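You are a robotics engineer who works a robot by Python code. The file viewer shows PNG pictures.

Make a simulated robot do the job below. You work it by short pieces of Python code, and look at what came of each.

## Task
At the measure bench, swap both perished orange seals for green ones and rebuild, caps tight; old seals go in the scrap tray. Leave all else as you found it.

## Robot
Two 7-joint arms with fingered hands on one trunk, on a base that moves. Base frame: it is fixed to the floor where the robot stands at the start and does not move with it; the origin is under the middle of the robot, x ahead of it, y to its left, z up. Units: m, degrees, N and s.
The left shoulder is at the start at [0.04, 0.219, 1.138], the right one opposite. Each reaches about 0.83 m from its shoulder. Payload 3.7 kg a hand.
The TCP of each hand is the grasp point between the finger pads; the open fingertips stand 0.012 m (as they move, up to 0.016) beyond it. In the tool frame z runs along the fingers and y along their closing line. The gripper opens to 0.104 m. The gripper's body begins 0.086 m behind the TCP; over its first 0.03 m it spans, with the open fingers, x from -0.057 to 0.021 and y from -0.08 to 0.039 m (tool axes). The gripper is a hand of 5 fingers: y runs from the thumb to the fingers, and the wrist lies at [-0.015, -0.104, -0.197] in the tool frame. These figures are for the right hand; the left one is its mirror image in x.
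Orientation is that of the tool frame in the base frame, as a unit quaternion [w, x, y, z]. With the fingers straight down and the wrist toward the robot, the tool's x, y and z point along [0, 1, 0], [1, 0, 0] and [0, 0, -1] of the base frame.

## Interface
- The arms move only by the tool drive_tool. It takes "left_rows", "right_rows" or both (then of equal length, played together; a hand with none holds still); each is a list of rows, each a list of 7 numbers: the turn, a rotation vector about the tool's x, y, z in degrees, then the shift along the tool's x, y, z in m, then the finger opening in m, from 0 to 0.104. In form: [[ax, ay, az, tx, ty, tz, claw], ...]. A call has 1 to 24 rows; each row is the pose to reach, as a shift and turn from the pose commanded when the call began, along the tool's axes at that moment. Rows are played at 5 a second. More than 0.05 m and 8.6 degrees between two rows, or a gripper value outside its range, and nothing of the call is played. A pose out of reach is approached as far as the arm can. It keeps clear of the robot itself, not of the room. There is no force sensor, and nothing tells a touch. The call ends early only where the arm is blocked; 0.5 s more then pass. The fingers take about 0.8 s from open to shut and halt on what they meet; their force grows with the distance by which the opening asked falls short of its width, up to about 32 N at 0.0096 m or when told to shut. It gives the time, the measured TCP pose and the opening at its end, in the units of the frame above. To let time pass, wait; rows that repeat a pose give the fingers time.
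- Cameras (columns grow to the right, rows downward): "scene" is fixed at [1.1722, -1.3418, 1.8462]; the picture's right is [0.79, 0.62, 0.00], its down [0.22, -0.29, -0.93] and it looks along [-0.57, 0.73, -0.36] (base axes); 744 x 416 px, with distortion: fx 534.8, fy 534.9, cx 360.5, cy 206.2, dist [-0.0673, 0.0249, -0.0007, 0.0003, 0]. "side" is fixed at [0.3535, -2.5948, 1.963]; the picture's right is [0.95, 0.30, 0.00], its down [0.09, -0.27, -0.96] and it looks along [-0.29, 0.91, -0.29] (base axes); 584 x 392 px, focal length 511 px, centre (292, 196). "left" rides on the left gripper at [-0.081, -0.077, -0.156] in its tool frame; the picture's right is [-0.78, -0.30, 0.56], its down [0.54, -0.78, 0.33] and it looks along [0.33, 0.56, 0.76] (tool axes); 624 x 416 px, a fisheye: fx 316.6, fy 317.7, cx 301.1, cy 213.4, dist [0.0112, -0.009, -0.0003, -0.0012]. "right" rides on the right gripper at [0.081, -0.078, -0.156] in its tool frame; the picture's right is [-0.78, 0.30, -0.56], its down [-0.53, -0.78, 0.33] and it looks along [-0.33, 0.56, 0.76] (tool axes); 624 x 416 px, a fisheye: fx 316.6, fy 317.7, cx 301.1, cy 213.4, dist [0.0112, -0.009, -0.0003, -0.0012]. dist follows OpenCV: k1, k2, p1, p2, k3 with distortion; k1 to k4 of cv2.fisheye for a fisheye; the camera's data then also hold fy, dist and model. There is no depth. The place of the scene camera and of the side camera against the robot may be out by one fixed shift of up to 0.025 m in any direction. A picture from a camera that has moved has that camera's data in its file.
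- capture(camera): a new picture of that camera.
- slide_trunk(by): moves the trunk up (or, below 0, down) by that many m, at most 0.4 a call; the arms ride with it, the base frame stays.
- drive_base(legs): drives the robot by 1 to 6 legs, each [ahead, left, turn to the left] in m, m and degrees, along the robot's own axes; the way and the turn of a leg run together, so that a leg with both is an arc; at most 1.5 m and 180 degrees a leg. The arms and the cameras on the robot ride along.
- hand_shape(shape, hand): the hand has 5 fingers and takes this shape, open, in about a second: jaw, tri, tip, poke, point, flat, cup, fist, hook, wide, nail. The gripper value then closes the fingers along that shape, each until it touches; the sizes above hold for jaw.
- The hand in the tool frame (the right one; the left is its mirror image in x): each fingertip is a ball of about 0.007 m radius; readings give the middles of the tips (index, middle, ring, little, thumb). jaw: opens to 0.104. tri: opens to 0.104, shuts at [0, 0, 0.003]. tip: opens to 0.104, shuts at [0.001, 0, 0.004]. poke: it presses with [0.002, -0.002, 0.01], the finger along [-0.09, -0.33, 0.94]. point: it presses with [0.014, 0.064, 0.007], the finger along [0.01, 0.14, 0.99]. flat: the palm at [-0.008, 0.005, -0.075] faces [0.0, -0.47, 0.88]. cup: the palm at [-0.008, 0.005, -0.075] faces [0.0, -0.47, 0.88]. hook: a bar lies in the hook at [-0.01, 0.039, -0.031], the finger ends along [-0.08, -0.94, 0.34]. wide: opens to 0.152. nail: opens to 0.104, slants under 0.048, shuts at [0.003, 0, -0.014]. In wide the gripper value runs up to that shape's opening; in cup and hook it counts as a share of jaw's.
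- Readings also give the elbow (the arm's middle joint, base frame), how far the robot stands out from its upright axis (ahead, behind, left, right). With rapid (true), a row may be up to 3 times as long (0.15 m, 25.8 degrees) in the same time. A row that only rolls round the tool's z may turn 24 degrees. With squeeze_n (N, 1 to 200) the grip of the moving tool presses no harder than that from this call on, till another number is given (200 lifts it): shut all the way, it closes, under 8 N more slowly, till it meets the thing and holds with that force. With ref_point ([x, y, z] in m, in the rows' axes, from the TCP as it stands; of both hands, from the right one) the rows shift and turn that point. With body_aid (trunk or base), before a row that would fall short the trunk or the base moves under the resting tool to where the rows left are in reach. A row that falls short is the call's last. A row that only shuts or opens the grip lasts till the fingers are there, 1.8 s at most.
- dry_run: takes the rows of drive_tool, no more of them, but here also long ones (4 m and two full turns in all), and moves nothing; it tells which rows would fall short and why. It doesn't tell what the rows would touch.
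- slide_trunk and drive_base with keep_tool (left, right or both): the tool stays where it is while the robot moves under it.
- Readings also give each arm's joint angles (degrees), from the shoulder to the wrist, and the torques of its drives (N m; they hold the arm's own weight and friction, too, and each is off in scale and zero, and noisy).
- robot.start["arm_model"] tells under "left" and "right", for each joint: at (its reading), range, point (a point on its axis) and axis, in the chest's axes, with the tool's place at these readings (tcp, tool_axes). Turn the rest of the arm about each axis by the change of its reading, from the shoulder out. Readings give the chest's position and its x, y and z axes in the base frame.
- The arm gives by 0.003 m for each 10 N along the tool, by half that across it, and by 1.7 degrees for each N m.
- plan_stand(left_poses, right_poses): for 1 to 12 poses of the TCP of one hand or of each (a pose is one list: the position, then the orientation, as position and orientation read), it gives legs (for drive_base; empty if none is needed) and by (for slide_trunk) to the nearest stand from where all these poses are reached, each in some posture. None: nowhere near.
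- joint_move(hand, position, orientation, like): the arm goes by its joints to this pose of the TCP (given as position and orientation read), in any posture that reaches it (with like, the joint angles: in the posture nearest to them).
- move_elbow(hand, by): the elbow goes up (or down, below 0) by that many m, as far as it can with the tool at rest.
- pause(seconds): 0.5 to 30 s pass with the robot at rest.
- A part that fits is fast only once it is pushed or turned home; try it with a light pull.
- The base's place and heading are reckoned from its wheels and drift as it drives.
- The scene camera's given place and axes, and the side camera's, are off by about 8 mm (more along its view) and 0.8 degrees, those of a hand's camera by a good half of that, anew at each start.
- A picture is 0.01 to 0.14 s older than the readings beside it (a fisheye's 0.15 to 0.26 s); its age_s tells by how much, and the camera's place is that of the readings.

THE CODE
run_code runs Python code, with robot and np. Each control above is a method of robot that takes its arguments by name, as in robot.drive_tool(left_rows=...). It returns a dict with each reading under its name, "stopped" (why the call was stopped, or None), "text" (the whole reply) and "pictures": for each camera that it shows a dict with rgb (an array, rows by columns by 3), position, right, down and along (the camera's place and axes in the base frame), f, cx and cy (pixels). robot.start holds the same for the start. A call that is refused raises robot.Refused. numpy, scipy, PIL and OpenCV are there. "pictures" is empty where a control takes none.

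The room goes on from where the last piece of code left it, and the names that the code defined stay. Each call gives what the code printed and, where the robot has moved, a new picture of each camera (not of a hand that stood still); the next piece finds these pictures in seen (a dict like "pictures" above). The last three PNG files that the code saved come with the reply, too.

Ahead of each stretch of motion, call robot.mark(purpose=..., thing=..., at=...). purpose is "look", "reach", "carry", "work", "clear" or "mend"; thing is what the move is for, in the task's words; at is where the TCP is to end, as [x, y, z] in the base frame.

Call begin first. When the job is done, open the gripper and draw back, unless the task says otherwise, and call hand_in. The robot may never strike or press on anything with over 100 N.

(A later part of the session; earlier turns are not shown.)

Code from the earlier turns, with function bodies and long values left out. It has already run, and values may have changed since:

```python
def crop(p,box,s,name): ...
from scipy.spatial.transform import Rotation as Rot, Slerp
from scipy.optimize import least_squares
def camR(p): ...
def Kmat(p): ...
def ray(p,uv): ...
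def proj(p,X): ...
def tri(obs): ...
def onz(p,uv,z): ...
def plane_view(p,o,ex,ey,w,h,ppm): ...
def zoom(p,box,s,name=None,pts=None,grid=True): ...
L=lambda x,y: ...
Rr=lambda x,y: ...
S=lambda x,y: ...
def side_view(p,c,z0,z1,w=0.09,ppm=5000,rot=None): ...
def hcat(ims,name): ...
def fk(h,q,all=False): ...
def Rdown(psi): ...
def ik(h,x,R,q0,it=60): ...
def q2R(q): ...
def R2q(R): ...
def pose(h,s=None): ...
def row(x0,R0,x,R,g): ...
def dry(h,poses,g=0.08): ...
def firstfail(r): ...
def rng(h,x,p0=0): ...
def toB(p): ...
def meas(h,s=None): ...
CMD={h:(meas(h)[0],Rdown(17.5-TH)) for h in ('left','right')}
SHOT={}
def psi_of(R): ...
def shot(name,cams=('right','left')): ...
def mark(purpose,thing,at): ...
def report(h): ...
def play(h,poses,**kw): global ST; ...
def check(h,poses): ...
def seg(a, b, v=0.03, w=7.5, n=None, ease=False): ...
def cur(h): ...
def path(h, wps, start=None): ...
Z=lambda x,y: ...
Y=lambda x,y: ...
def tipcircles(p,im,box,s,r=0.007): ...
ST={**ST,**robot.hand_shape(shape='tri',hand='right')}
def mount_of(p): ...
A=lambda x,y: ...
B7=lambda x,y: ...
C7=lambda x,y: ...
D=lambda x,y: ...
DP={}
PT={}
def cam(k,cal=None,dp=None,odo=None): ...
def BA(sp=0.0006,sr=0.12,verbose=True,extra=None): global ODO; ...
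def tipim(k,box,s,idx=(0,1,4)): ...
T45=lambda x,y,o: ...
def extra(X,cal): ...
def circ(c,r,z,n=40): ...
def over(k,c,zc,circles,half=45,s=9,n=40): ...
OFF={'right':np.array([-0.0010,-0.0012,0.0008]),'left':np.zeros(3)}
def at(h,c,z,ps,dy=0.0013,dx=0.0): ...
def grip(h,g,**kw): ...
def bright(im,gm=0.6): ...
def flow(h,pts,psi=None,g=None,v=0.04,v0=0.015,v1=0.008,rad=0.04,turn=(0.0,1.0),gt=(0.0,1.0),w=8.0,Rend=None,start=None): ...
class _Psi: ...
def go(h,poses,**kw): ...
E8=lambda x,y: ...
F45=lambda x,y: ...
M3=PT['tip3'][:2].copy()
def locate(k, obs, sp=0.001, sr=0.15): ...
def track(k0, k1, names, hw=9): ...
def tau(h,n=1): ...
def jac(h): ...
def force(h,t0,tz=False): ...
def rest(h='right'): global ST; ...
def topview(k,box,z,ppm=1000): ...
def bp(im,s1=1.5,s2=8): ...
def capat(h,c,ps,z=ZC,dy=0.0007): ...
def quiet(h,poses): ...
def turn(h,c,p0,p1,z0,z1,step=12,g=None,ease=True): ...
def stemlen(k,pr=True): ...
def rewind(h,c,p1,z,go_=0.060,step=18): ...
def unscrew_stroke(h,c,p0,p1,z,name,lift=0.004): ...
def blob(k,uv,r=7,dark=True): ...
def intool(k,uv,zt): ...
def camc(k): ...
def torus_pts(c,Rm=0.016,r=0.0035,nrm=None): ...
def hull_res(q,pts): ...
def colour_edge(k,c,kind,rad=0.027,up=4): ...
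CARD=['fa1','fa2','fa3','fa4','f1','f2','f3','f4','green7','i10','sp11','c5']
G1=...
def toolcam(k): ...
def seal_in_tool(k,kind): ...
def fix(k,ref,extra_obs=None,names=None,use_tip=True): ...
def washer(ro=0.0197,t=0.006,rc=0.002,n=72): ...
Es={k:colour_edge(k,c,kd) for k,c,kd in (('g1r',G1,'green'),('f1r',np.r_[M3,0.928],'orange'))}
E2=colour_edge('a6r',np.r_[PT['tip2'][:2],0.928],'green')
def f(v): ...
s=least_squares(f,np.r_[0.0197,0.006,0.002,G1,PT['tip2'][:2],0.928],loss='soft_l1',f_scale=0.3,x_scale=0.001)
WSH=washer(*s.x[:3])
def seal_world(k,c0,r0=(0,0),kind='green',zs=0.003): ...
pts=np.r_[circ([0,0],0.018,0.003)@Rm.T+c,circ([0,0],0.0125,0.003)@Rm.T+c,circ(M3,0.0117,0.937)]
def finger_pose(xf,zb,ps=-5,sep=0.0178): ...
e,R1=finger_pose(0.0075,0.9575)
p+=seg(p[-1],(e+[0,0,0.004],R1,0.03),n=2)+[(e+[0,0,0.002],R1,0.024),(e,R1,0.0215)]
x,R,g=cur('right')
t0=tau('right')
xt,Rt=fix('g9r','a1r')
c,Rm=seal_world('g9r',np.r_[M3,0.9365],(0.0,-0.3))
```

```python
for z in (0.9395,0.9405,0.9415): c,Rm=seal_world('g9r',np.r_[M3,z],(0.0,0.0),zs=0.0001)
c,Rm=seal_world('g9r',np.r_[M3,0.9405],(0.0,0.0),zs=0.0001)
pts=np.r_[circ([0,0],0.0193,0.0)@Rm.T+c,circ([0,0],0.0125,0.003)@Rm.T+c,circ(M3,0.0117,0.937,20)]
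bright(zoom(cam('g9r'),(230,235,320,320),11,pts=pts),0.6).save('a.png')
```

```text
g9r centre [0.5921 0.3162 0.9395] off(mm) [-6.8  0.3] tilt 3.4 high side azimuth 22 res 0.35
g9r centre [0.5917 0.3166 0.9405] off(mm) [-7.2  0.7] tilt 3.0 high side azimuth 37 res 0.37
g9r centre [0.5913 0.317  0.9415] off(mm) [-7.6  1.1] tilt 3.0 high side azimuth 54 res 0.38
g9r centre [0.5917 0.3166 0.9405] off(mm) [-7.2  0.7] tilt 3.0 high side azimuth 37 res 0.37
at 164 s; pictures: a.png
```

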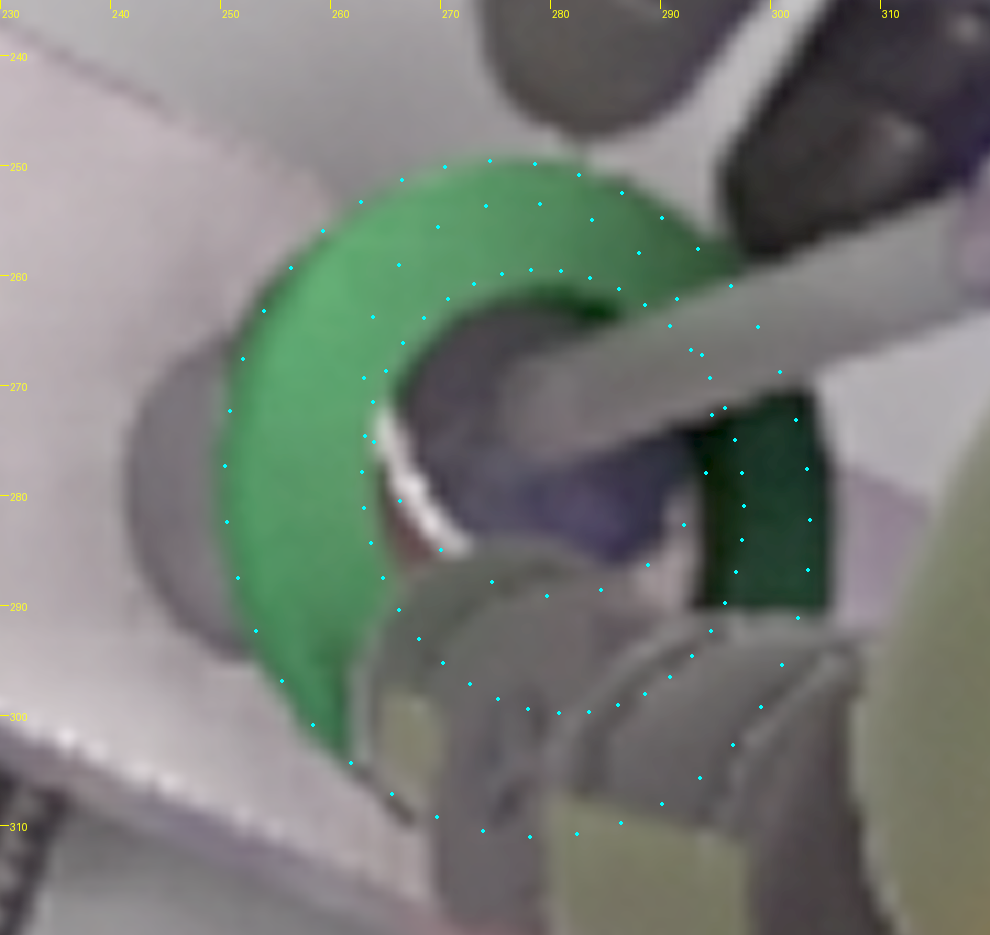

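```python
def ft_pose(F,T,ps=-5,b=0.0005,c=None,h='right'):
    c=M3 if c is None else c
    u=np.array([np.cos(np.radians(ps)),np.sin(np.radians(ps)),0]); v=np.array([-u[1],u[0],0])
    Fw=np.r_[c,F[1]]+u*F[0]/1000+v*b; Tw=np.r_[c,T[1]]+u*T[0]/1000+v*b
    y=Fw-Tw; s=np.linalg.norm(y); y/=s; z=np.cross(v,y); R=np.array([v,y,z]).T
    return ((Fw+Tw)/2-R@[0,-0.0004,0.0036]-OFF[h],R,float(s-0.0152))
OFF['right']=np.array([-0.001,0.0,0.0005])
print(ft_pose((15,0.9515),(-21.3,0.9515),b=0.0015),CMD['right'])
p=[ft_pose(F,T,b=0.001) for F,T in (((14,0.9513),(-26,0.9513)),((13,0.9515),(-32,0.951)),((12.5,0.9518),(-37,0.949)),((12,0.952),(-38,0.945)),((12,0.952),(-38,0.942)),((12,0.952),(-38,0.9405)))]
go('right',p); rest(); shot('g10',['right']); xt,Rt=fix('g10r','a1r'); print([(xt+Rt@np.array(ST['right_fingertips'][i])-np.r_[M3,0]) for i in (0,1,4)])
c,Rm=seal_world('g10r',np.r_[M3,0.9395],(0.0,-0.1),zs=0.001)
bright(zoom(cam('g10r'),(230,205,340,330),8),0.7).save('a.png')
```

```text
(array([0.5973, 0.3177, 0.9546]), array([[ 0.0872,  0.9962,  0.    ],
       [ 0.9962, -0.0872,  0.    ],
       [ 0.    ,  0.    , -1.    ]]), 0.0211) (array([0.5978, 0.3179, 0.9535]), array([[ 0.0872,  0.9962,  0.    ],
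       [ 0.9962, -0.0872,  0.    ],
       [ 0.    ,  0.    , -1.    ]]))
right t 166.6 stopped None meas [0.5863 0.3168 0.9496] psi -5.1 d(mm) [-0.3 -1.3  0.3] dR [ 0.01  0.29 -0.14] gap 0.0371
  q [114.8, 34.4, -122.2, 121.7, -134.7, 70.1, -73.4] tau [11.09, -0.09, 3.41, -0.52, -0.83, 0.35, -0.05] chest z 1.1359
right t 167.1 stopped None meas [0.586  0.3165 0.9498] psi -5.1 d(mm) [-0.6 -1.6  0.5] dR [ 0.01  0.29 -0.14] gap 0.0372
  q [114.8, 34.5, -122.2, 121.8, -134.7, 70.1, -73.4] tau [10.76, -0.16, 3.36, -0.73, -0.86, 0.38, -0.01] chest z 1.1359
g10r n 8 true [0.5858 0.3173 0.9517] true-cmd [-0.8 -0.7  2.3] dR [-0.02  0.72 -0.52] rms 0.50 {'tip2': (0.1, -0.9)}
[array([0.0123, 0.006 , 0.9526]), array([ 0.0124, -0.0097,  0.9526]), array([-0.0373,  0.004 ,  0.9433])]
g10r centre [0.5914 0.3176 0.9397] off(mm) [-7.5  1.7] tilt 31.6 high side azimuth 9 res 0.32
at 167 s; pictures: scene, right, side, a.png
```

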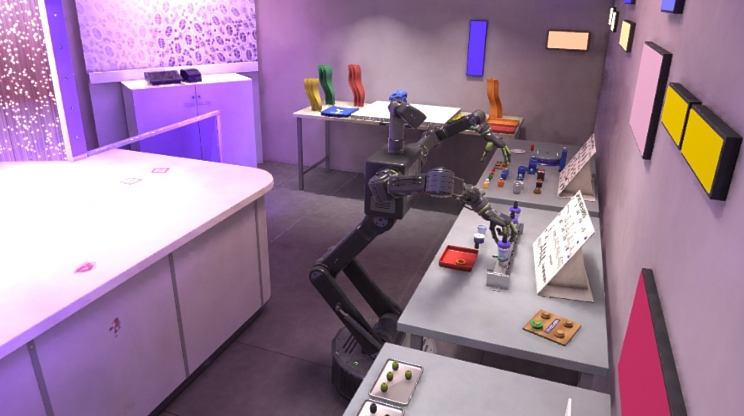

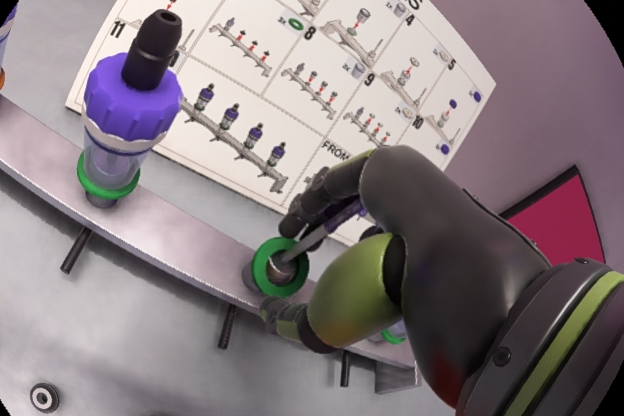

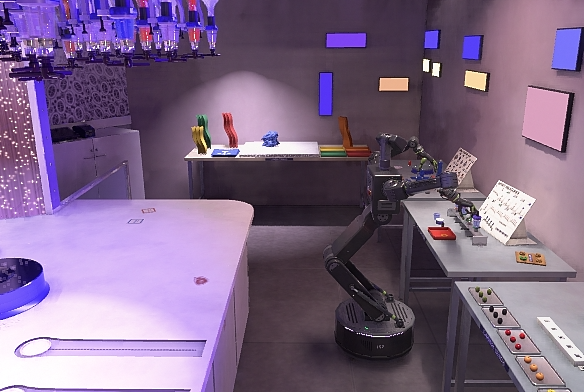

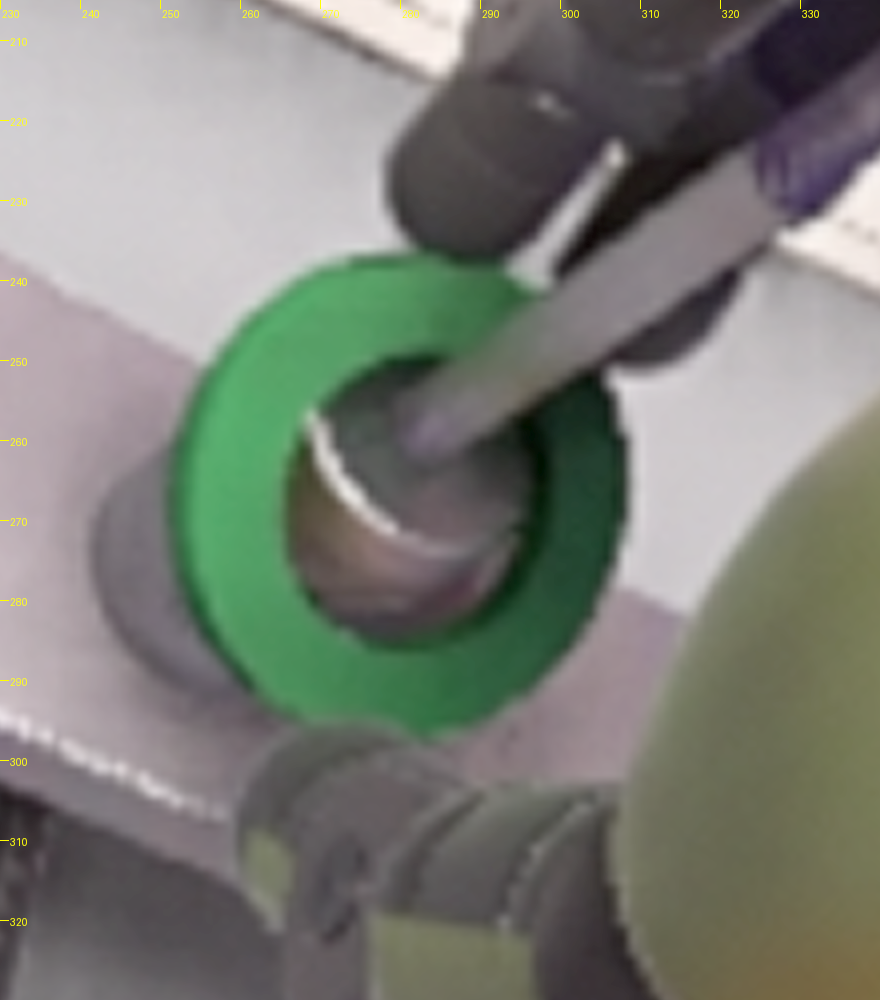

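```python
t0=tau('right')
p=[ft_pose(F,T,b=0.0014) for F,T in (((10,0.953),(-38,0.941)),((7.5,0.953),(-38,0.9405)),((7,0.9518),(-38,0.940)),((7.5,0.9508),(-38,0.9395)))]
go('right',p); rest(); print(force('right',t0)); shot('g11',['right']); xt,Rt=fix('g11r','a1r'); print([(xt+Rt@np.array(ST['right_fingertips'][i])-np.r_[M3,0]) for i in (0,1,4)])
c,Rm=seal_world('g11r',np.r_[M3,0.940],(0.0,-0.1),zs=0.001)
bright(zoom(cam('g11r'),(230,205,340,330),8),0.7).save('a.png')
```

```text
right t 168.4 stopped None meas [0.5858 0.3167 0.9499] psi -5.1 d(mm) [ 1.4 -2.   1.7] dR [-0.03 -0.19 -0.12] gap 0.0313
  q [114.5, 34.4, -122.4, 122.7, -136.8, 71.1, -72.1] tau [8.92, -1.34, 2.77, -0.07, 0.02, 0.0, -0.05] chest z 1.1359
right t 168.9 stopped None meas [0.5862 0.3167 0.9499] psi -5.1 d(mm) [ 1.8 -2.   1.7] dR [-0.03 -0.19 -0.12] gap 0.0325
  q [114.5, 34.4, -122.4, 122.6, -136.9, 71.1, -72.1] tau [9.03, -1.56, 2.77, 0.21, 0.22, 0.02, -0.06] chest z 1.1359
[ 2.1  -0.97  2.82]
g11r n 9 true [0.5858 0.3173 0.9517] true-cmd [ 1.5 -1.4  3.5] dR [-0.1   0.35 -0.53] rms 0.48 {'tip2': (0.0, -1.1)}
[array([0.0115, 0.0085, 0.9532]), array([ 0.0101, -0.0096,  0.9537]), array([-0.0349,  0.0033,  0.9433])]
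g11r centre [0.592  0.317  0.9386] off(mm) [-6.9  1. ] tilt 31.1 high side azimuth 7 res 0.23
at 169 s; pictures: scene, right, side, a.png
```

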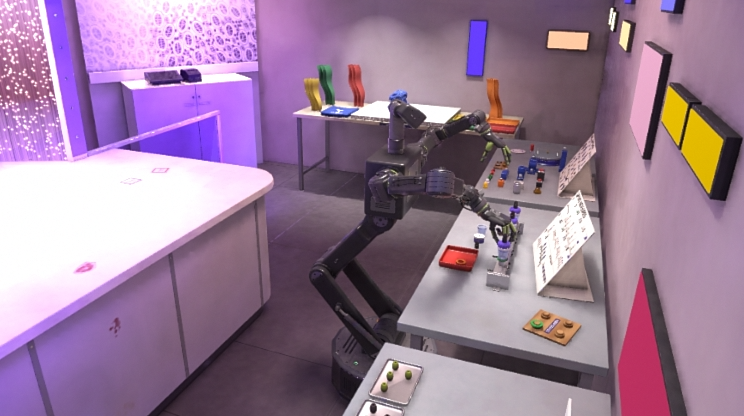

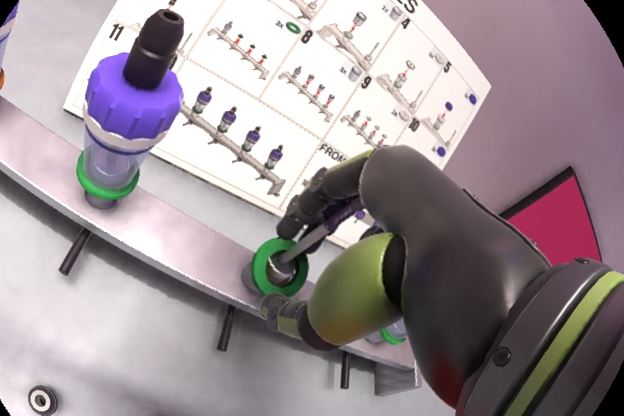

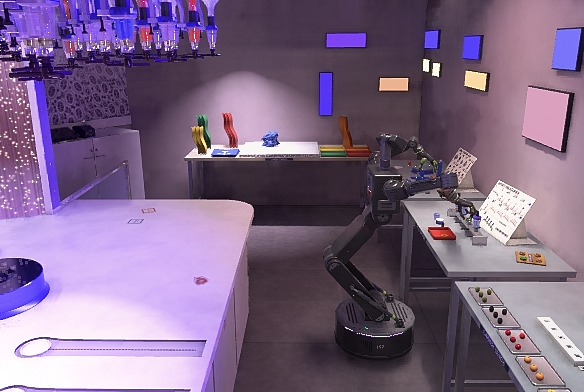

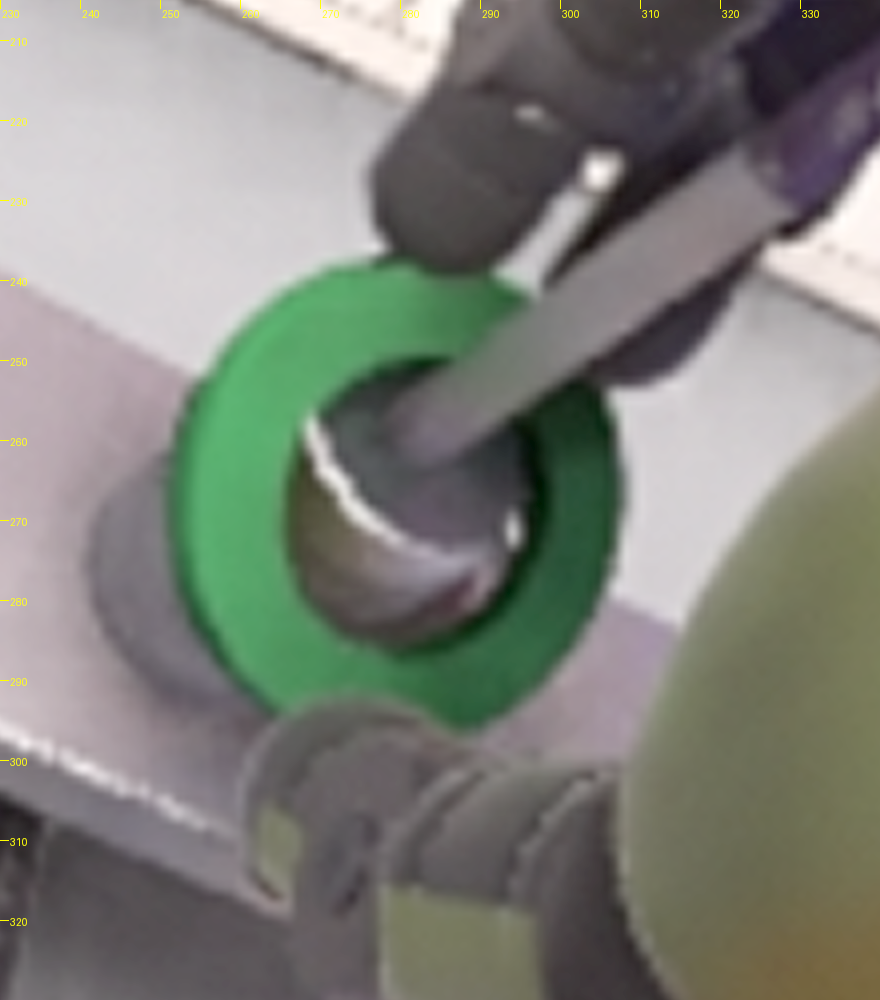

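```python
p=[ft_pose(F,T,b=0.0014) for F,T in (((10,0.955),(-38,0.943)),((8,0.959),(-38,0.945)),((5.5,0.959),(-38,0.945)),((5.5,0.9555),(-38,0.943)),((6,0.953),(-38,0.9415)),((7,0.9512),(-38,0.940)),((8,0.9503),(-38,0.939)))]
go('right',p); rest(); print(force('right',t0)); shot('g12',['right']); xt,Rt=fix('g12r','a1r'); print([(xt+Rt@np.array(ST['right_fingertips'][i])-np.r_[M3,0]) for i in (0,1,4)])
c,Rm=seal_world('g12r',np.r_[M3,0.940],(0.0,-0.1),zs=0.001)
bright(zoom(cam('g12r'),(230,205,340,330),8),0.7).save('a.png')
```

```text
right t 170.6 stopped None meas [0.5826 0.318  0.9508] psi -5.1 d(mm) [-2.  -0.6  3.1] dR [-0.05 -0.33 -0.12] gap 0.0314
  q [114.3, 34.4, -122.2, 123.0, -136.9, 71.4, -71.9] tau [9.44, -0.98, 2.91, -0.84, -0.72, 0.21, 0.04] chest z 1.1366
right t 171.1 stopped None meas [0.5827 0.3181 0.9509] psi -5.1 d(mm) [-1.9 -0.6  3.2] dR [-0.05 -0.33 -0.12] gap 0.0314
  q [114.3, 34.4, -122.2, 123.1, -137.0, 71.5, -71.9] tau [9.6, -0.8, 2.87, -0.66, -0.63, 0.2, 0.02] chest z 1.1366
[-1.   -0.9   2.62]
g12r n 9 true [0.5831 0.3186 0.9515] true-cmd [-1.5 -0.1  3.8] dR [-0.05  0.22 -0.48] rms 0.55 {'lever3': (-0.6, -1.1), 'tip2': (0.2, -1.0)}
[array([0.0079, 0.0099, 0.953 ]), array([ 0.0065, -0.0083,  0.9531]), array([-0.0377,  0.0045,  0.9432])]
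g12r centre [0.5933 0.3151 0.941 ] off(mm) [-5.6 -0.8] tilt 2.6 high side azimuth 155 res 0.22
at 171 s; pictures: scene, right, side, a.png
```

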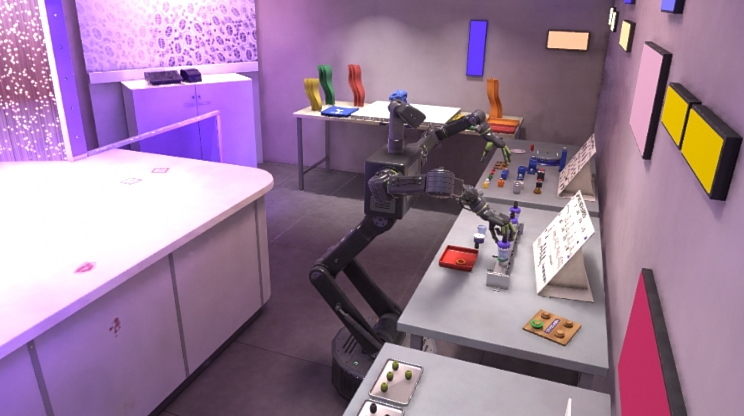

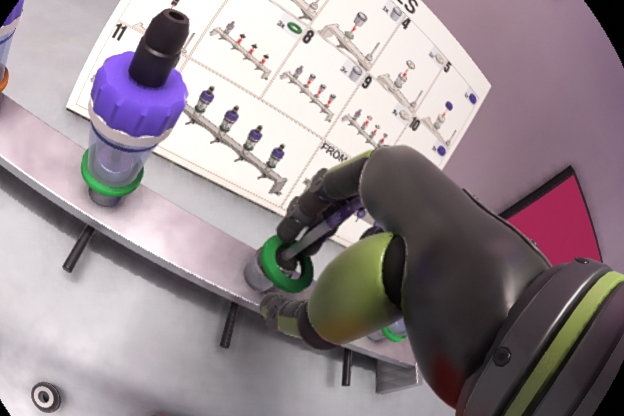

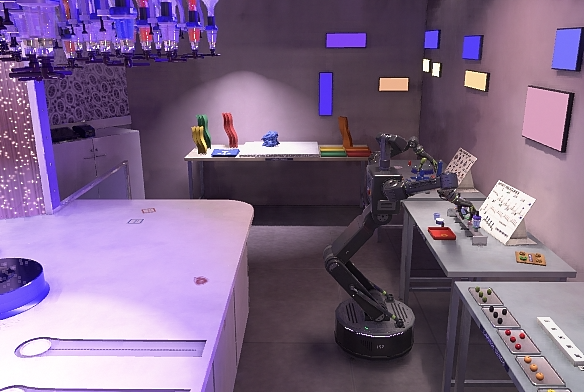

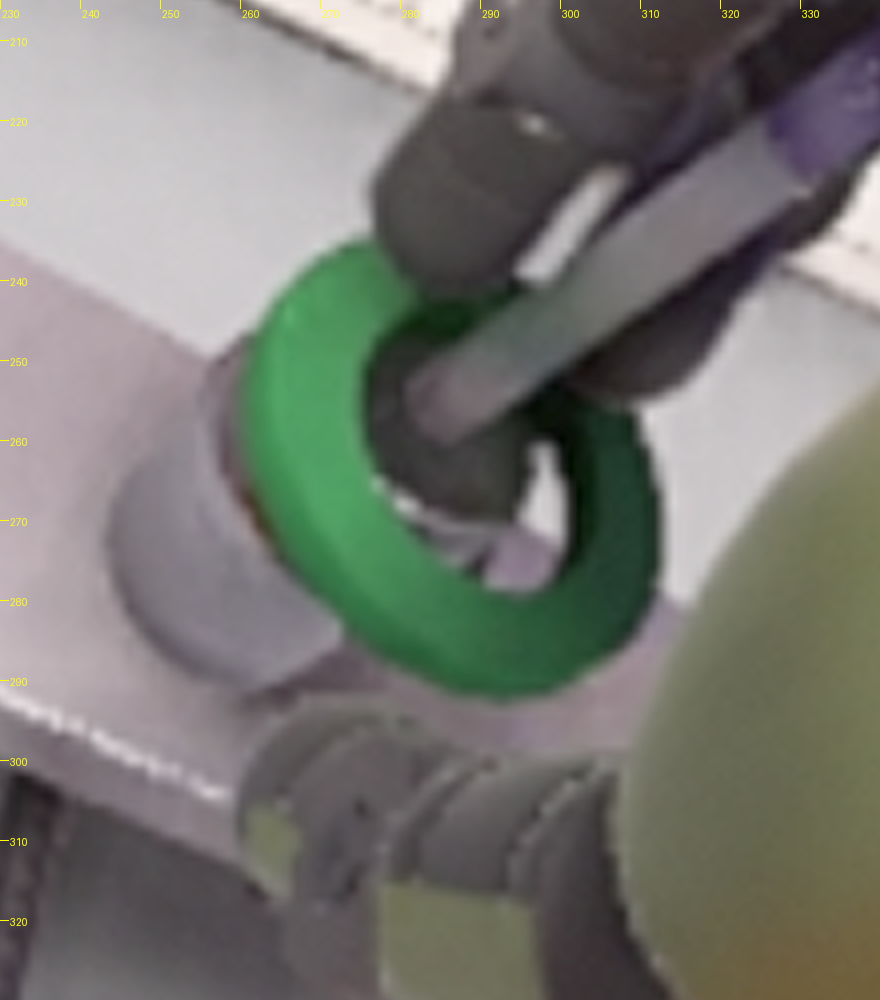

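```python
def ftp(F,T,ps,bF):
    # as ft_pose, with the line through the finger midpoint at lateral place bF (m)
    return ft_pose(F,T,ps,b=bF-F[0]/1000*np.sin(np.radians(ps)))
p=[ftp(F,T,ps,0.0007) for F,T,ps in (((8,0.9508),(-37,0.939),-2),((8,0.9512),(-35,0.939),1),((8.3,0.9513),(-33,0.939),3),((8.6,0.9513),(-31.5,0.939),3),((9,0.9513),(-30,0.939),3),((9.3,0.9513),(-29,0.939),3))]
go('right',p); rest(); print(force('right',t0)); shot('g13',['right']); xt,Rt=fix('g13r','a1r'); print([(xt+Rt@np.array(ST['right_fingertips'][i])-np.r_[M3,0]) for i in (0,1,4)])
c,Rm=seal_world('g13r',np.r_[M3,0.940],(0.0,-0.1),zs=0.001)
bright(zoom(cam('g13r'),(230,205,340,330),8),0.7).save('a.png')
```

```text
right t 172.8 stopped None meas [0.588  0.314  0.9493] psi 3.0 d(mm) [-1.3 -1.6  1.1] dR [-0.04  0.02 -0.02] gap 0.0227
  q [114.2, 38.8, -125.1, 125.0, -146.3, 64.4, -74.9] tau [9.83, -0.67, 2.9, -0.75, -0.46, 0.32, -0.04] chest z 1.1373
right t 173.3 stopped None meas [0.5882 0.3137 0.9494] psi 2.9 d(mm) [-1.2 -1.9  1.2] dR [-0.    0.19 -0.11] gap 0.0237
  q [114.2, 38.8, -125.1, 125.0, -146.3, 64.4, -74.9] tau [9.44, -0.87, 3.04, -0.57, -0.94, 0.36, 0.08] chest z 1.1373
[-1.23 -1.1   2.12]
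g13r n 9 true [0.5877 0.3153 0.9531] true-cmd [-1.6 -0.3  4.9] dR [-0.14  0.91 -0.4 ] rms 0.89 {'f1': (-0.2, 0.9), 'lever2': (1.0, 1.5), 'lever3': (-0.7, -1.6), 'tip2': (0.1, -2.1)}
[array([0.0078, 0.0093, 0.9551]), array([ 0.0086, -0.0088,  0.9543]), array([-0.0306, -0.0023,  0.9441])]
g13r centre [0.5934 0.3163 0.9462] off(mm) [-5.5  0.4] tilt 14.7 high side azimuth 164 res 0.61
at 173 s; pictures: scene, right, side, a.png
```

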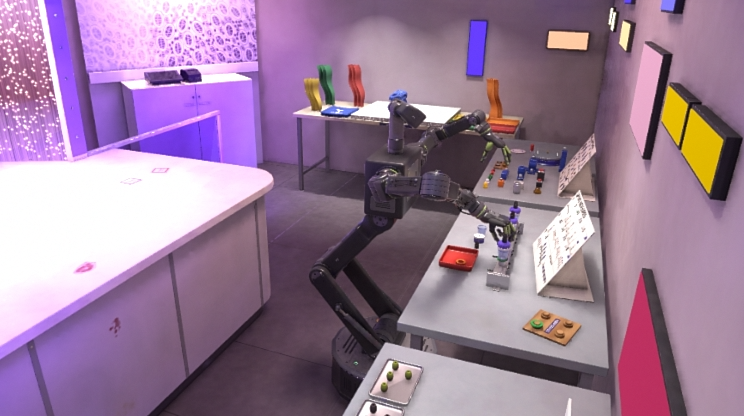

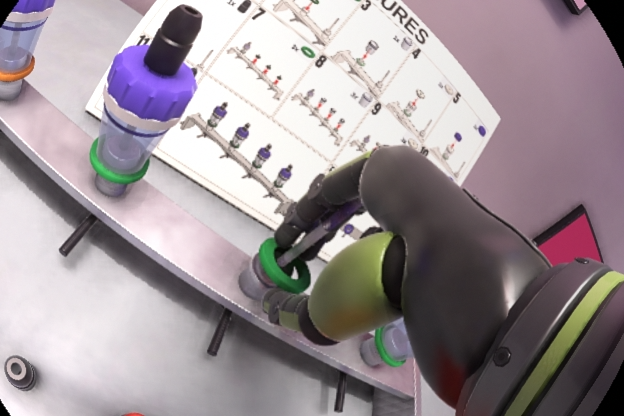

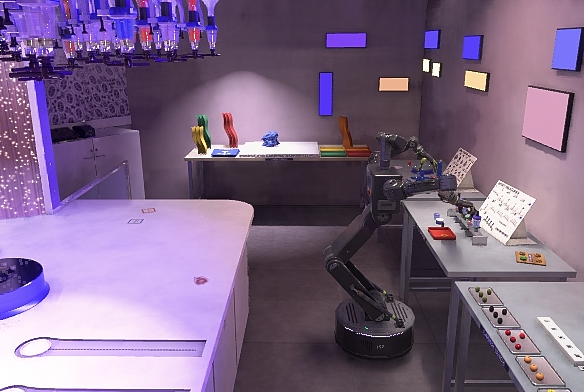

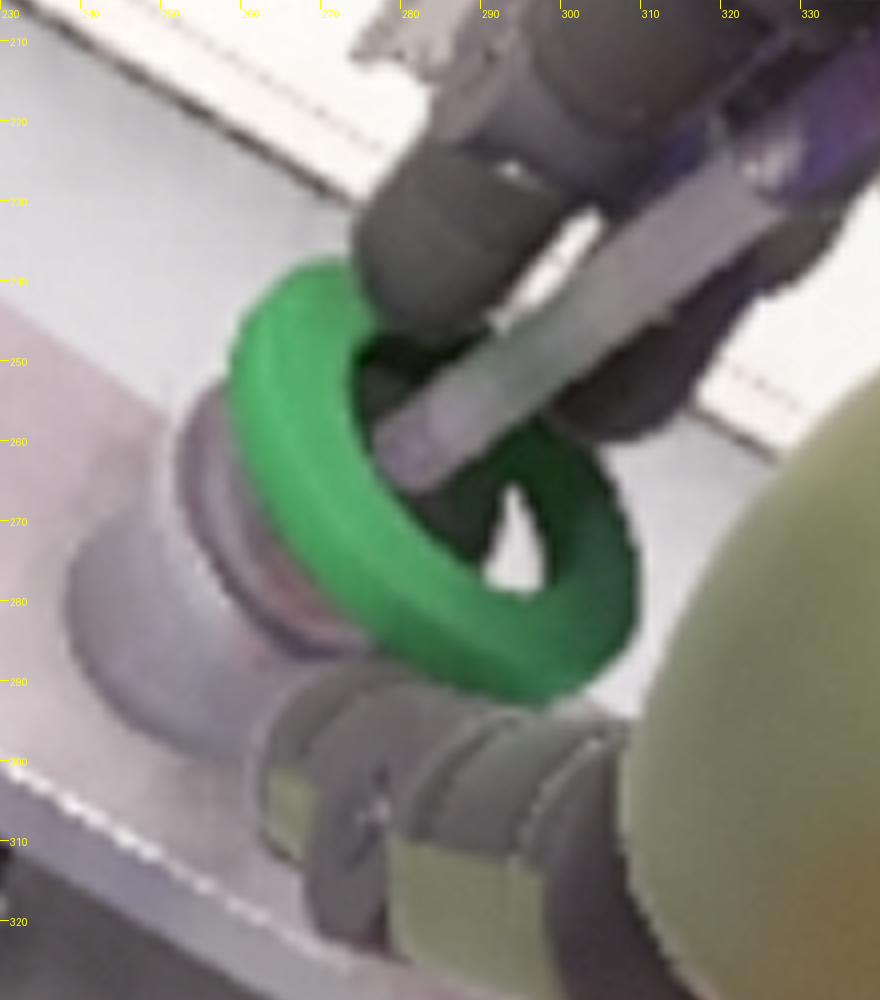

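```python
for k in ('g10r','g11r','g12r','g13r'):
    DP[k]=np.zeros(6); o=track('g9r',k,CARD); x_,R_=locate(k,o,sp=0.0008); print(k,len(o),x_,((x_-SHOT[k]['cmd'][0])*1000).round(1),[((x_+R_@SHOT[k]['tips'][i]-np.r_[M3,0])*1000).round(1) for i in (0,1,4)])
    c,Rm=seal_world(k,np.r_[M3,0.940],(0.0,0.1 if k=='g13r' else -0.1),zs=0.002)
mod=[(0.003,0.9795),(0.0117,0.937),(0.0117,0.903),(0.015,0.924)]
def tipc(k,im,box,s):
    p=cam(k); p['meas']=p['tool']; p['tips']=p['tips'][[0,1,4]]; return tipcircles(p,im,box,s)
box=(230,215,340,325)
hcat([tipc(k,bright(zoom(cam(k),box,8,pts=np.concatenate([circ(M3,r,z,24) for r,z in mod])),0.7),box,8) for k in ('g12r','g13r')],'a.png')
bright(over('g13r',PT['tip2'],0.97,[(0.0055,1.0278),(0.0228,0.972),(0.0195,0.929),(0.0117,0.903)],105,4.5),0.9).save('b.png')
```

```text
g10r 6 [0.5853 0.3164 0.9499] [-1.3 -1.7  0.5] [array([ 11.7,   5.1, 951.1]), array([ 11.9, -10.5, 951. ]), array([-37.8,   2.9, 941.3])]
g10r centre [0.5908 0.3168 0.9383] off(mm) [-8.1  0.9] tilt 32.1 high side azimuth 9 res 0.32
g11r 6 [0.5853 0.3163 0.9497] [ 1.  -2.4  1.5] [array([ 11. ,   7.6, 951.5]), array([  9.6, -10.5, 951.9]), array([-35.4,   2.2, 941.1])]
g11r centre [0.5917 0.316  0.9365] off(mm) [-7.2  0. ] tilt 31.6 high side azimuth 7 res 0.23
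g12r 6 [0.582  0.3177 0.9501] [-2.6 -0.9  2.3] [array([  6.8,   9.2, 951.7]), array([  5.5,  -9.1, 951.8]), array([-38.7,   3.6, 941.5])]
g12r centre [0.5922 0.3145 0.9397] off(mm) [-6.6 -1.4] tilt 2.3 high side azimuth 146 res 0.22
g13r 5 [0.5877 0.3141 0.9498] [-1.6 -1.4  1.6] [array([  7.7,   8.2, 952.1]), array([  8.6,  -9.9, 951.3]), array([-30.5,  -3.5, 940.5])]
g13r centre [0.5933 0.3152 0.9431] off(mm) [-5.6 -0.7] tilt 14.0 high side azimuth 163 res 0.61
at 173 s; pictures: a.png, b.png
```

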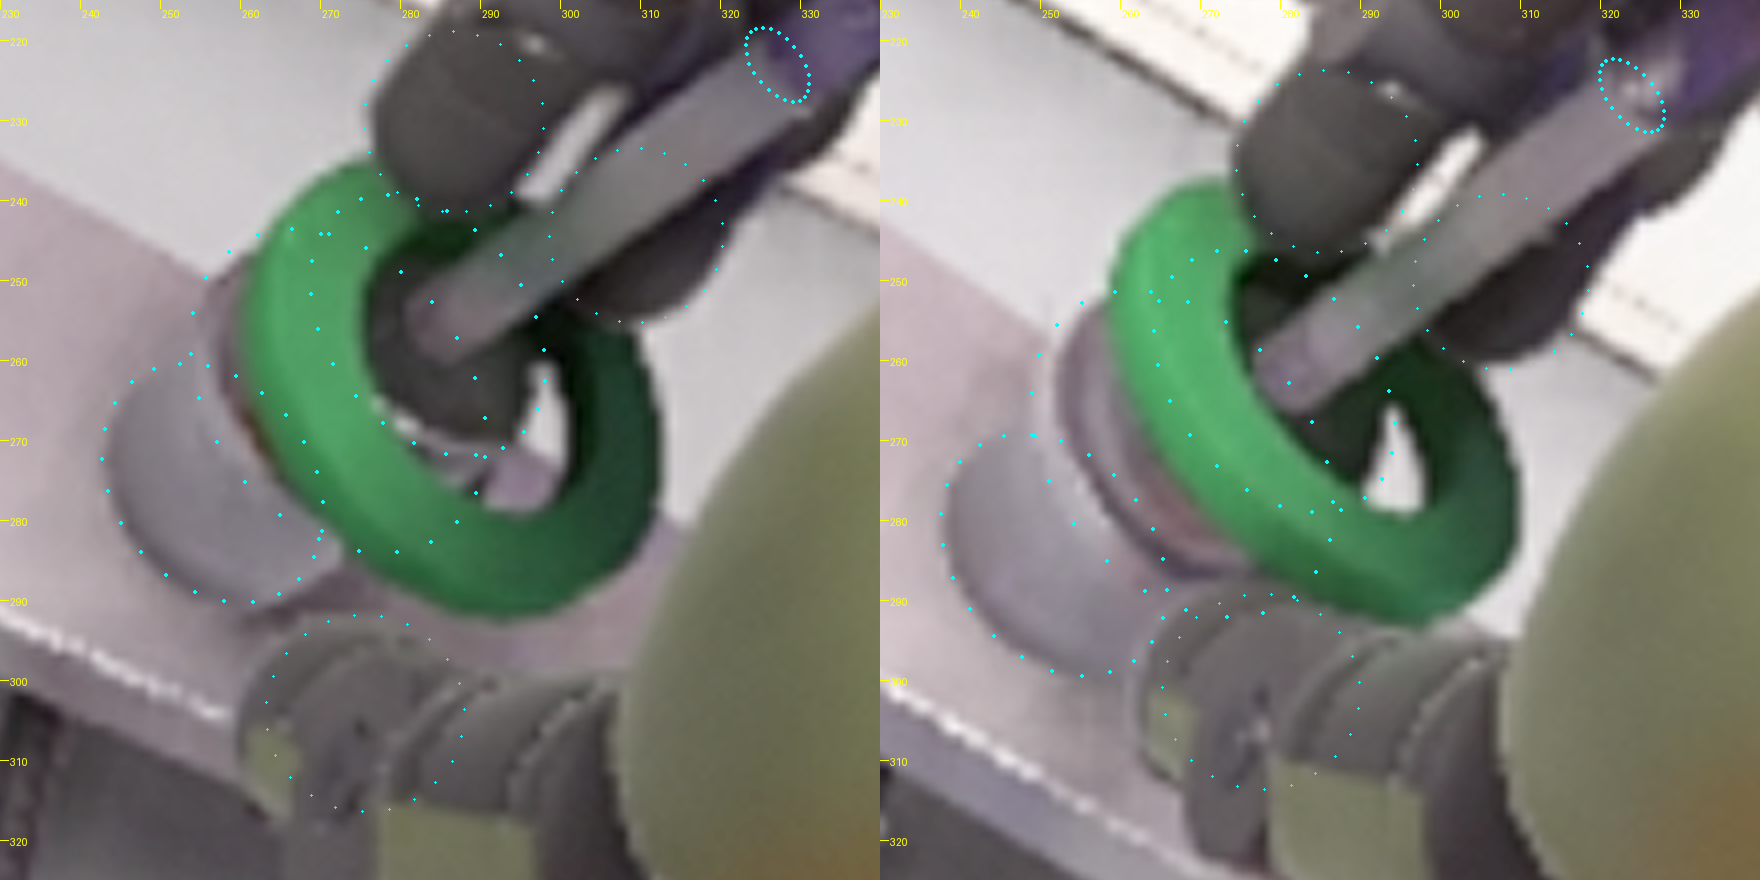

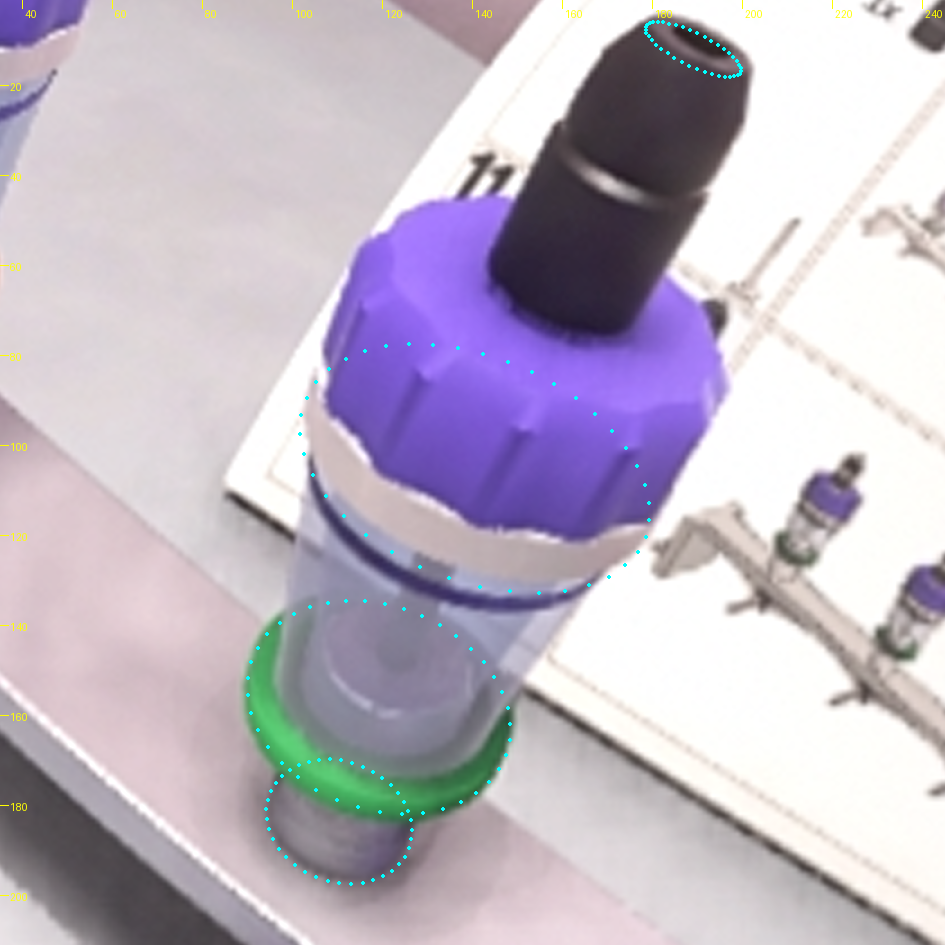

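```python
def fix2(k,ref,sp=0.0008,names=None):
    DP[k]=np.zeros(6); o=track(ref,k,names or CARD); x_,R_=locate(k,o,sp=sp); print(k,len(o),'true',x_,'true-cmd',((x_-SHOT[k]['cmd'][0])*1000).round(1)); return x_,R_
def tips_rel(k,c):
    x_,R_=cam(k)['tool']; print('  tips',[((x_+R_@SHOT[k]['tips'][i]-np.r_[c,0])*1000).round(1).tolist() for i in (0,1,4)])
p=[ftp(F,T,3,0.0012) for F,T in (((8.5,0.9512),(-33,0.9395)),((8.5,0.9512),(-36.5,0.941)),((8.5,0.9516),(-36,0.9428)),((8.7,0.952),(-33,0.9428)),((9,0.952),(-31,0.9428)),((9.3,0.952),(-29,0.9428)),((9.6,0.952),(-27.5,0.9428)))]
go('right',p); rest(); print(force('right',t0)); shot('g14',['right']); fix2('g14r','g9r'); tips_rel('g14r',M3)
c,Rm=seal_world('g14r',np.r_[M3,0.940],(0.0,-0.05),zs=0.001)
bright(zoom(cam('g14r'),(230,205,340,330),8),0.7).save('a.png')
```

```text
right t 175.2 stopped None meas [0.5905 0.3157 0.9502] psi 2.7 d(mm) [ 0.  -0.4 -0.3] dR [-0.15  0.41 -0.31] gap 0.0213
  q [115.7, 37.8, -124.4, 122.1, -138.6, 61.8, -79.2] tau [10.64, -1.52, 3.77, -1.1, -1.4, 0.2, 0.05] chest z 1.1376
right t 175.8 stopped None meas [0.5901 0.3158 0.9503] psi 2.7 d(mm) [-0.3 -0.3 -0.2] dR [-0.15  0.41 -0.31] gap 0.024
  q [115.7, 37.8, -124.4, 122.1, -138.6, 61.8, -79.2] tau [10.98, -0.94, 3.82, -1.11, -1.26, 0.21, 0.02] chest z 1.1376
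[-1.84 -1.32  0.21]
g14r 7 true [0.5899 0.3158 0.9507] true-cmd [-0.5 -0.3  0.2]
  tips [[9.3, 9.7, 951.1], [10.9, -8.3, 950.8], [-27.9, -1.1, 942.9]]
g14r centre [0.5986 0.3164 0.9355] off(mm) [-0.2  0.5] tilt 17.1 high side azimuth 140 res 0.43
at 176 s; pictures: scene, right, side, a.png
```

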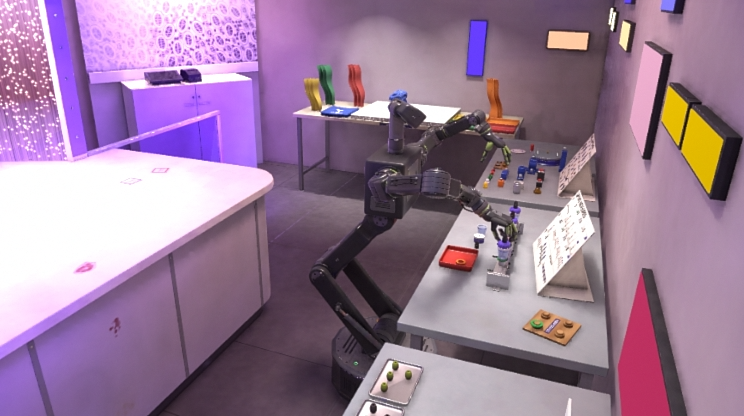

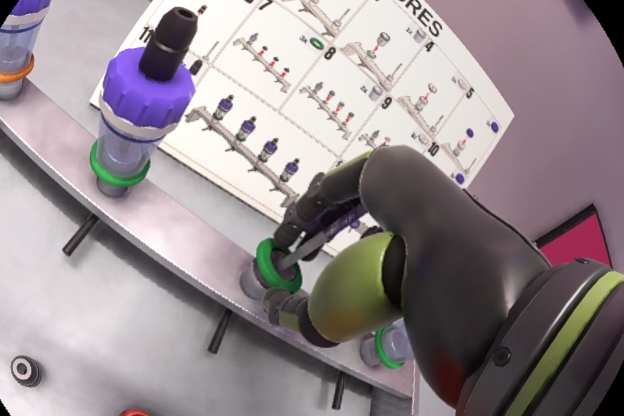

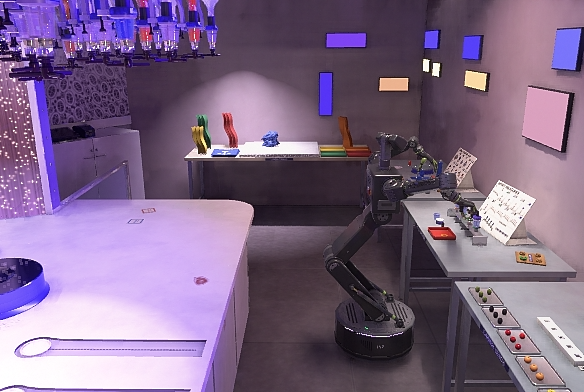

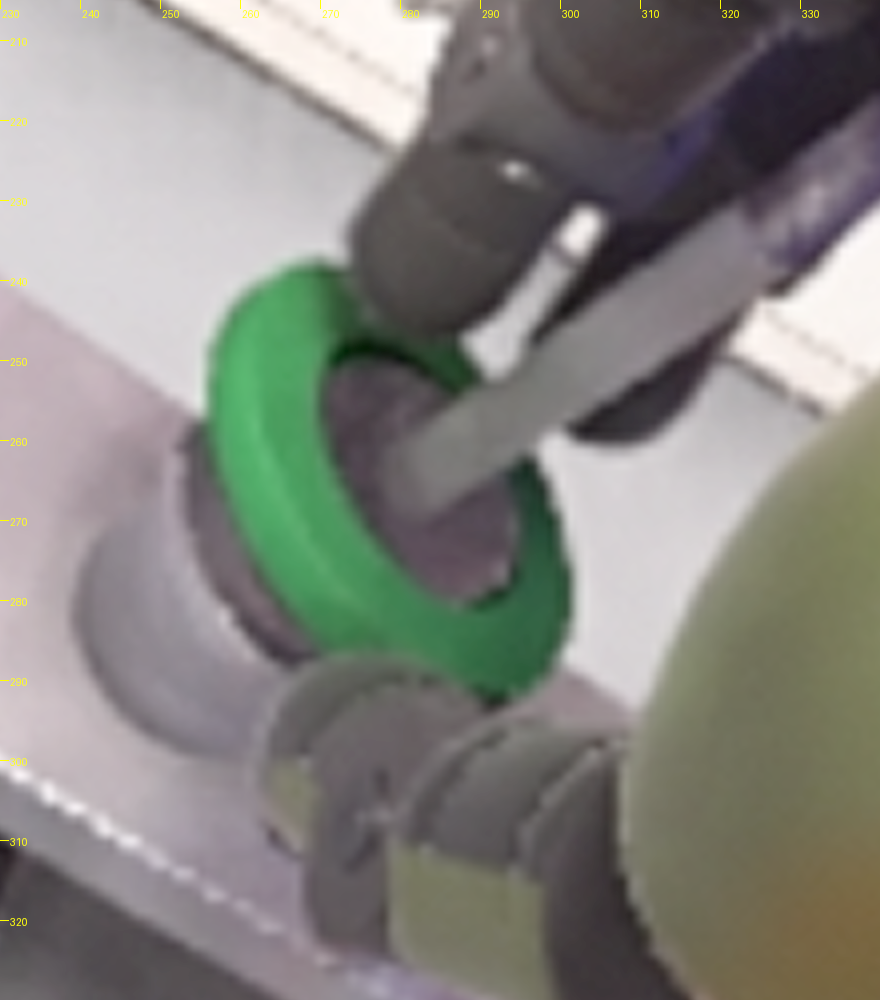

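```python
p=[ftp(F,T,ps,0.0012) for F,T,ps in (((11,0.952),(-27,0.941),1),((13,0.951),(-26.6,0.939),-1),((15,0.949),(-26.5,0.937),-3),((16,0.946),(-26.8,0.935),-4),((16.5,0.9435),(-27.2,0.9335),-5))]
go('right',p); rest(); print(force('right',t0)); shot('g15',['right']); fix2('g15r','g9r'); tips_rel('g15r',M3)
c,Rm=seal_world('g15r',np.r_[M3,0.932],(0.0,0.0),zs=0.003)
bright(zoom(cam('g15r'),(230,205,340,330),8),0.7).save('a.png')
```

```text
right t 177.0 stopped None meas [0.5932 0.3193 0.9426] psi -5.0 d(mm) [-1.2  0.3  1. ] dR [ 0.24 -0.15  0.05] gap 0.0294
  q [113.2, 33.7, -122.6, 120.1, -136.4, 69.2, -73.0] tau [11.19, -0.84, 3.83, -0.98, -1.2, 0.41, 0.07] chest z 1.1376
right t 177.5 stopped None meas [0.5932 0.3192 0.9427] psi -5.0 d(mm) [-1.2  0.2  1.1] dR [ 0.24 -0.15  0.05] gap 0.0294
  q [113.2, 33.7, -122.6, 120.1, -136.4, 69.2, -73.0] tau [11.54, -0.11, 3.71, -0.97, -1.35, 0.32, 0.03] chest z 1.1376
[-1.   -0.48 -0.85]
g15r 6 true [0.5922 0.3185 0.9419] true-cmd [-2.1 -0.6  0.3]
  tips [[15.7, 9.2, 941.7], [15.0, -8.3, 942.7], [-28.0, 4.8, 933.3]]
g15r centre [0.5984 0.3158 0.9345] off(mm) [-0.5 -0.1] tilt 17.9 high side azimuth 148 res 0.37
at 178 s; pictures: scene, right, side, a.png
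```

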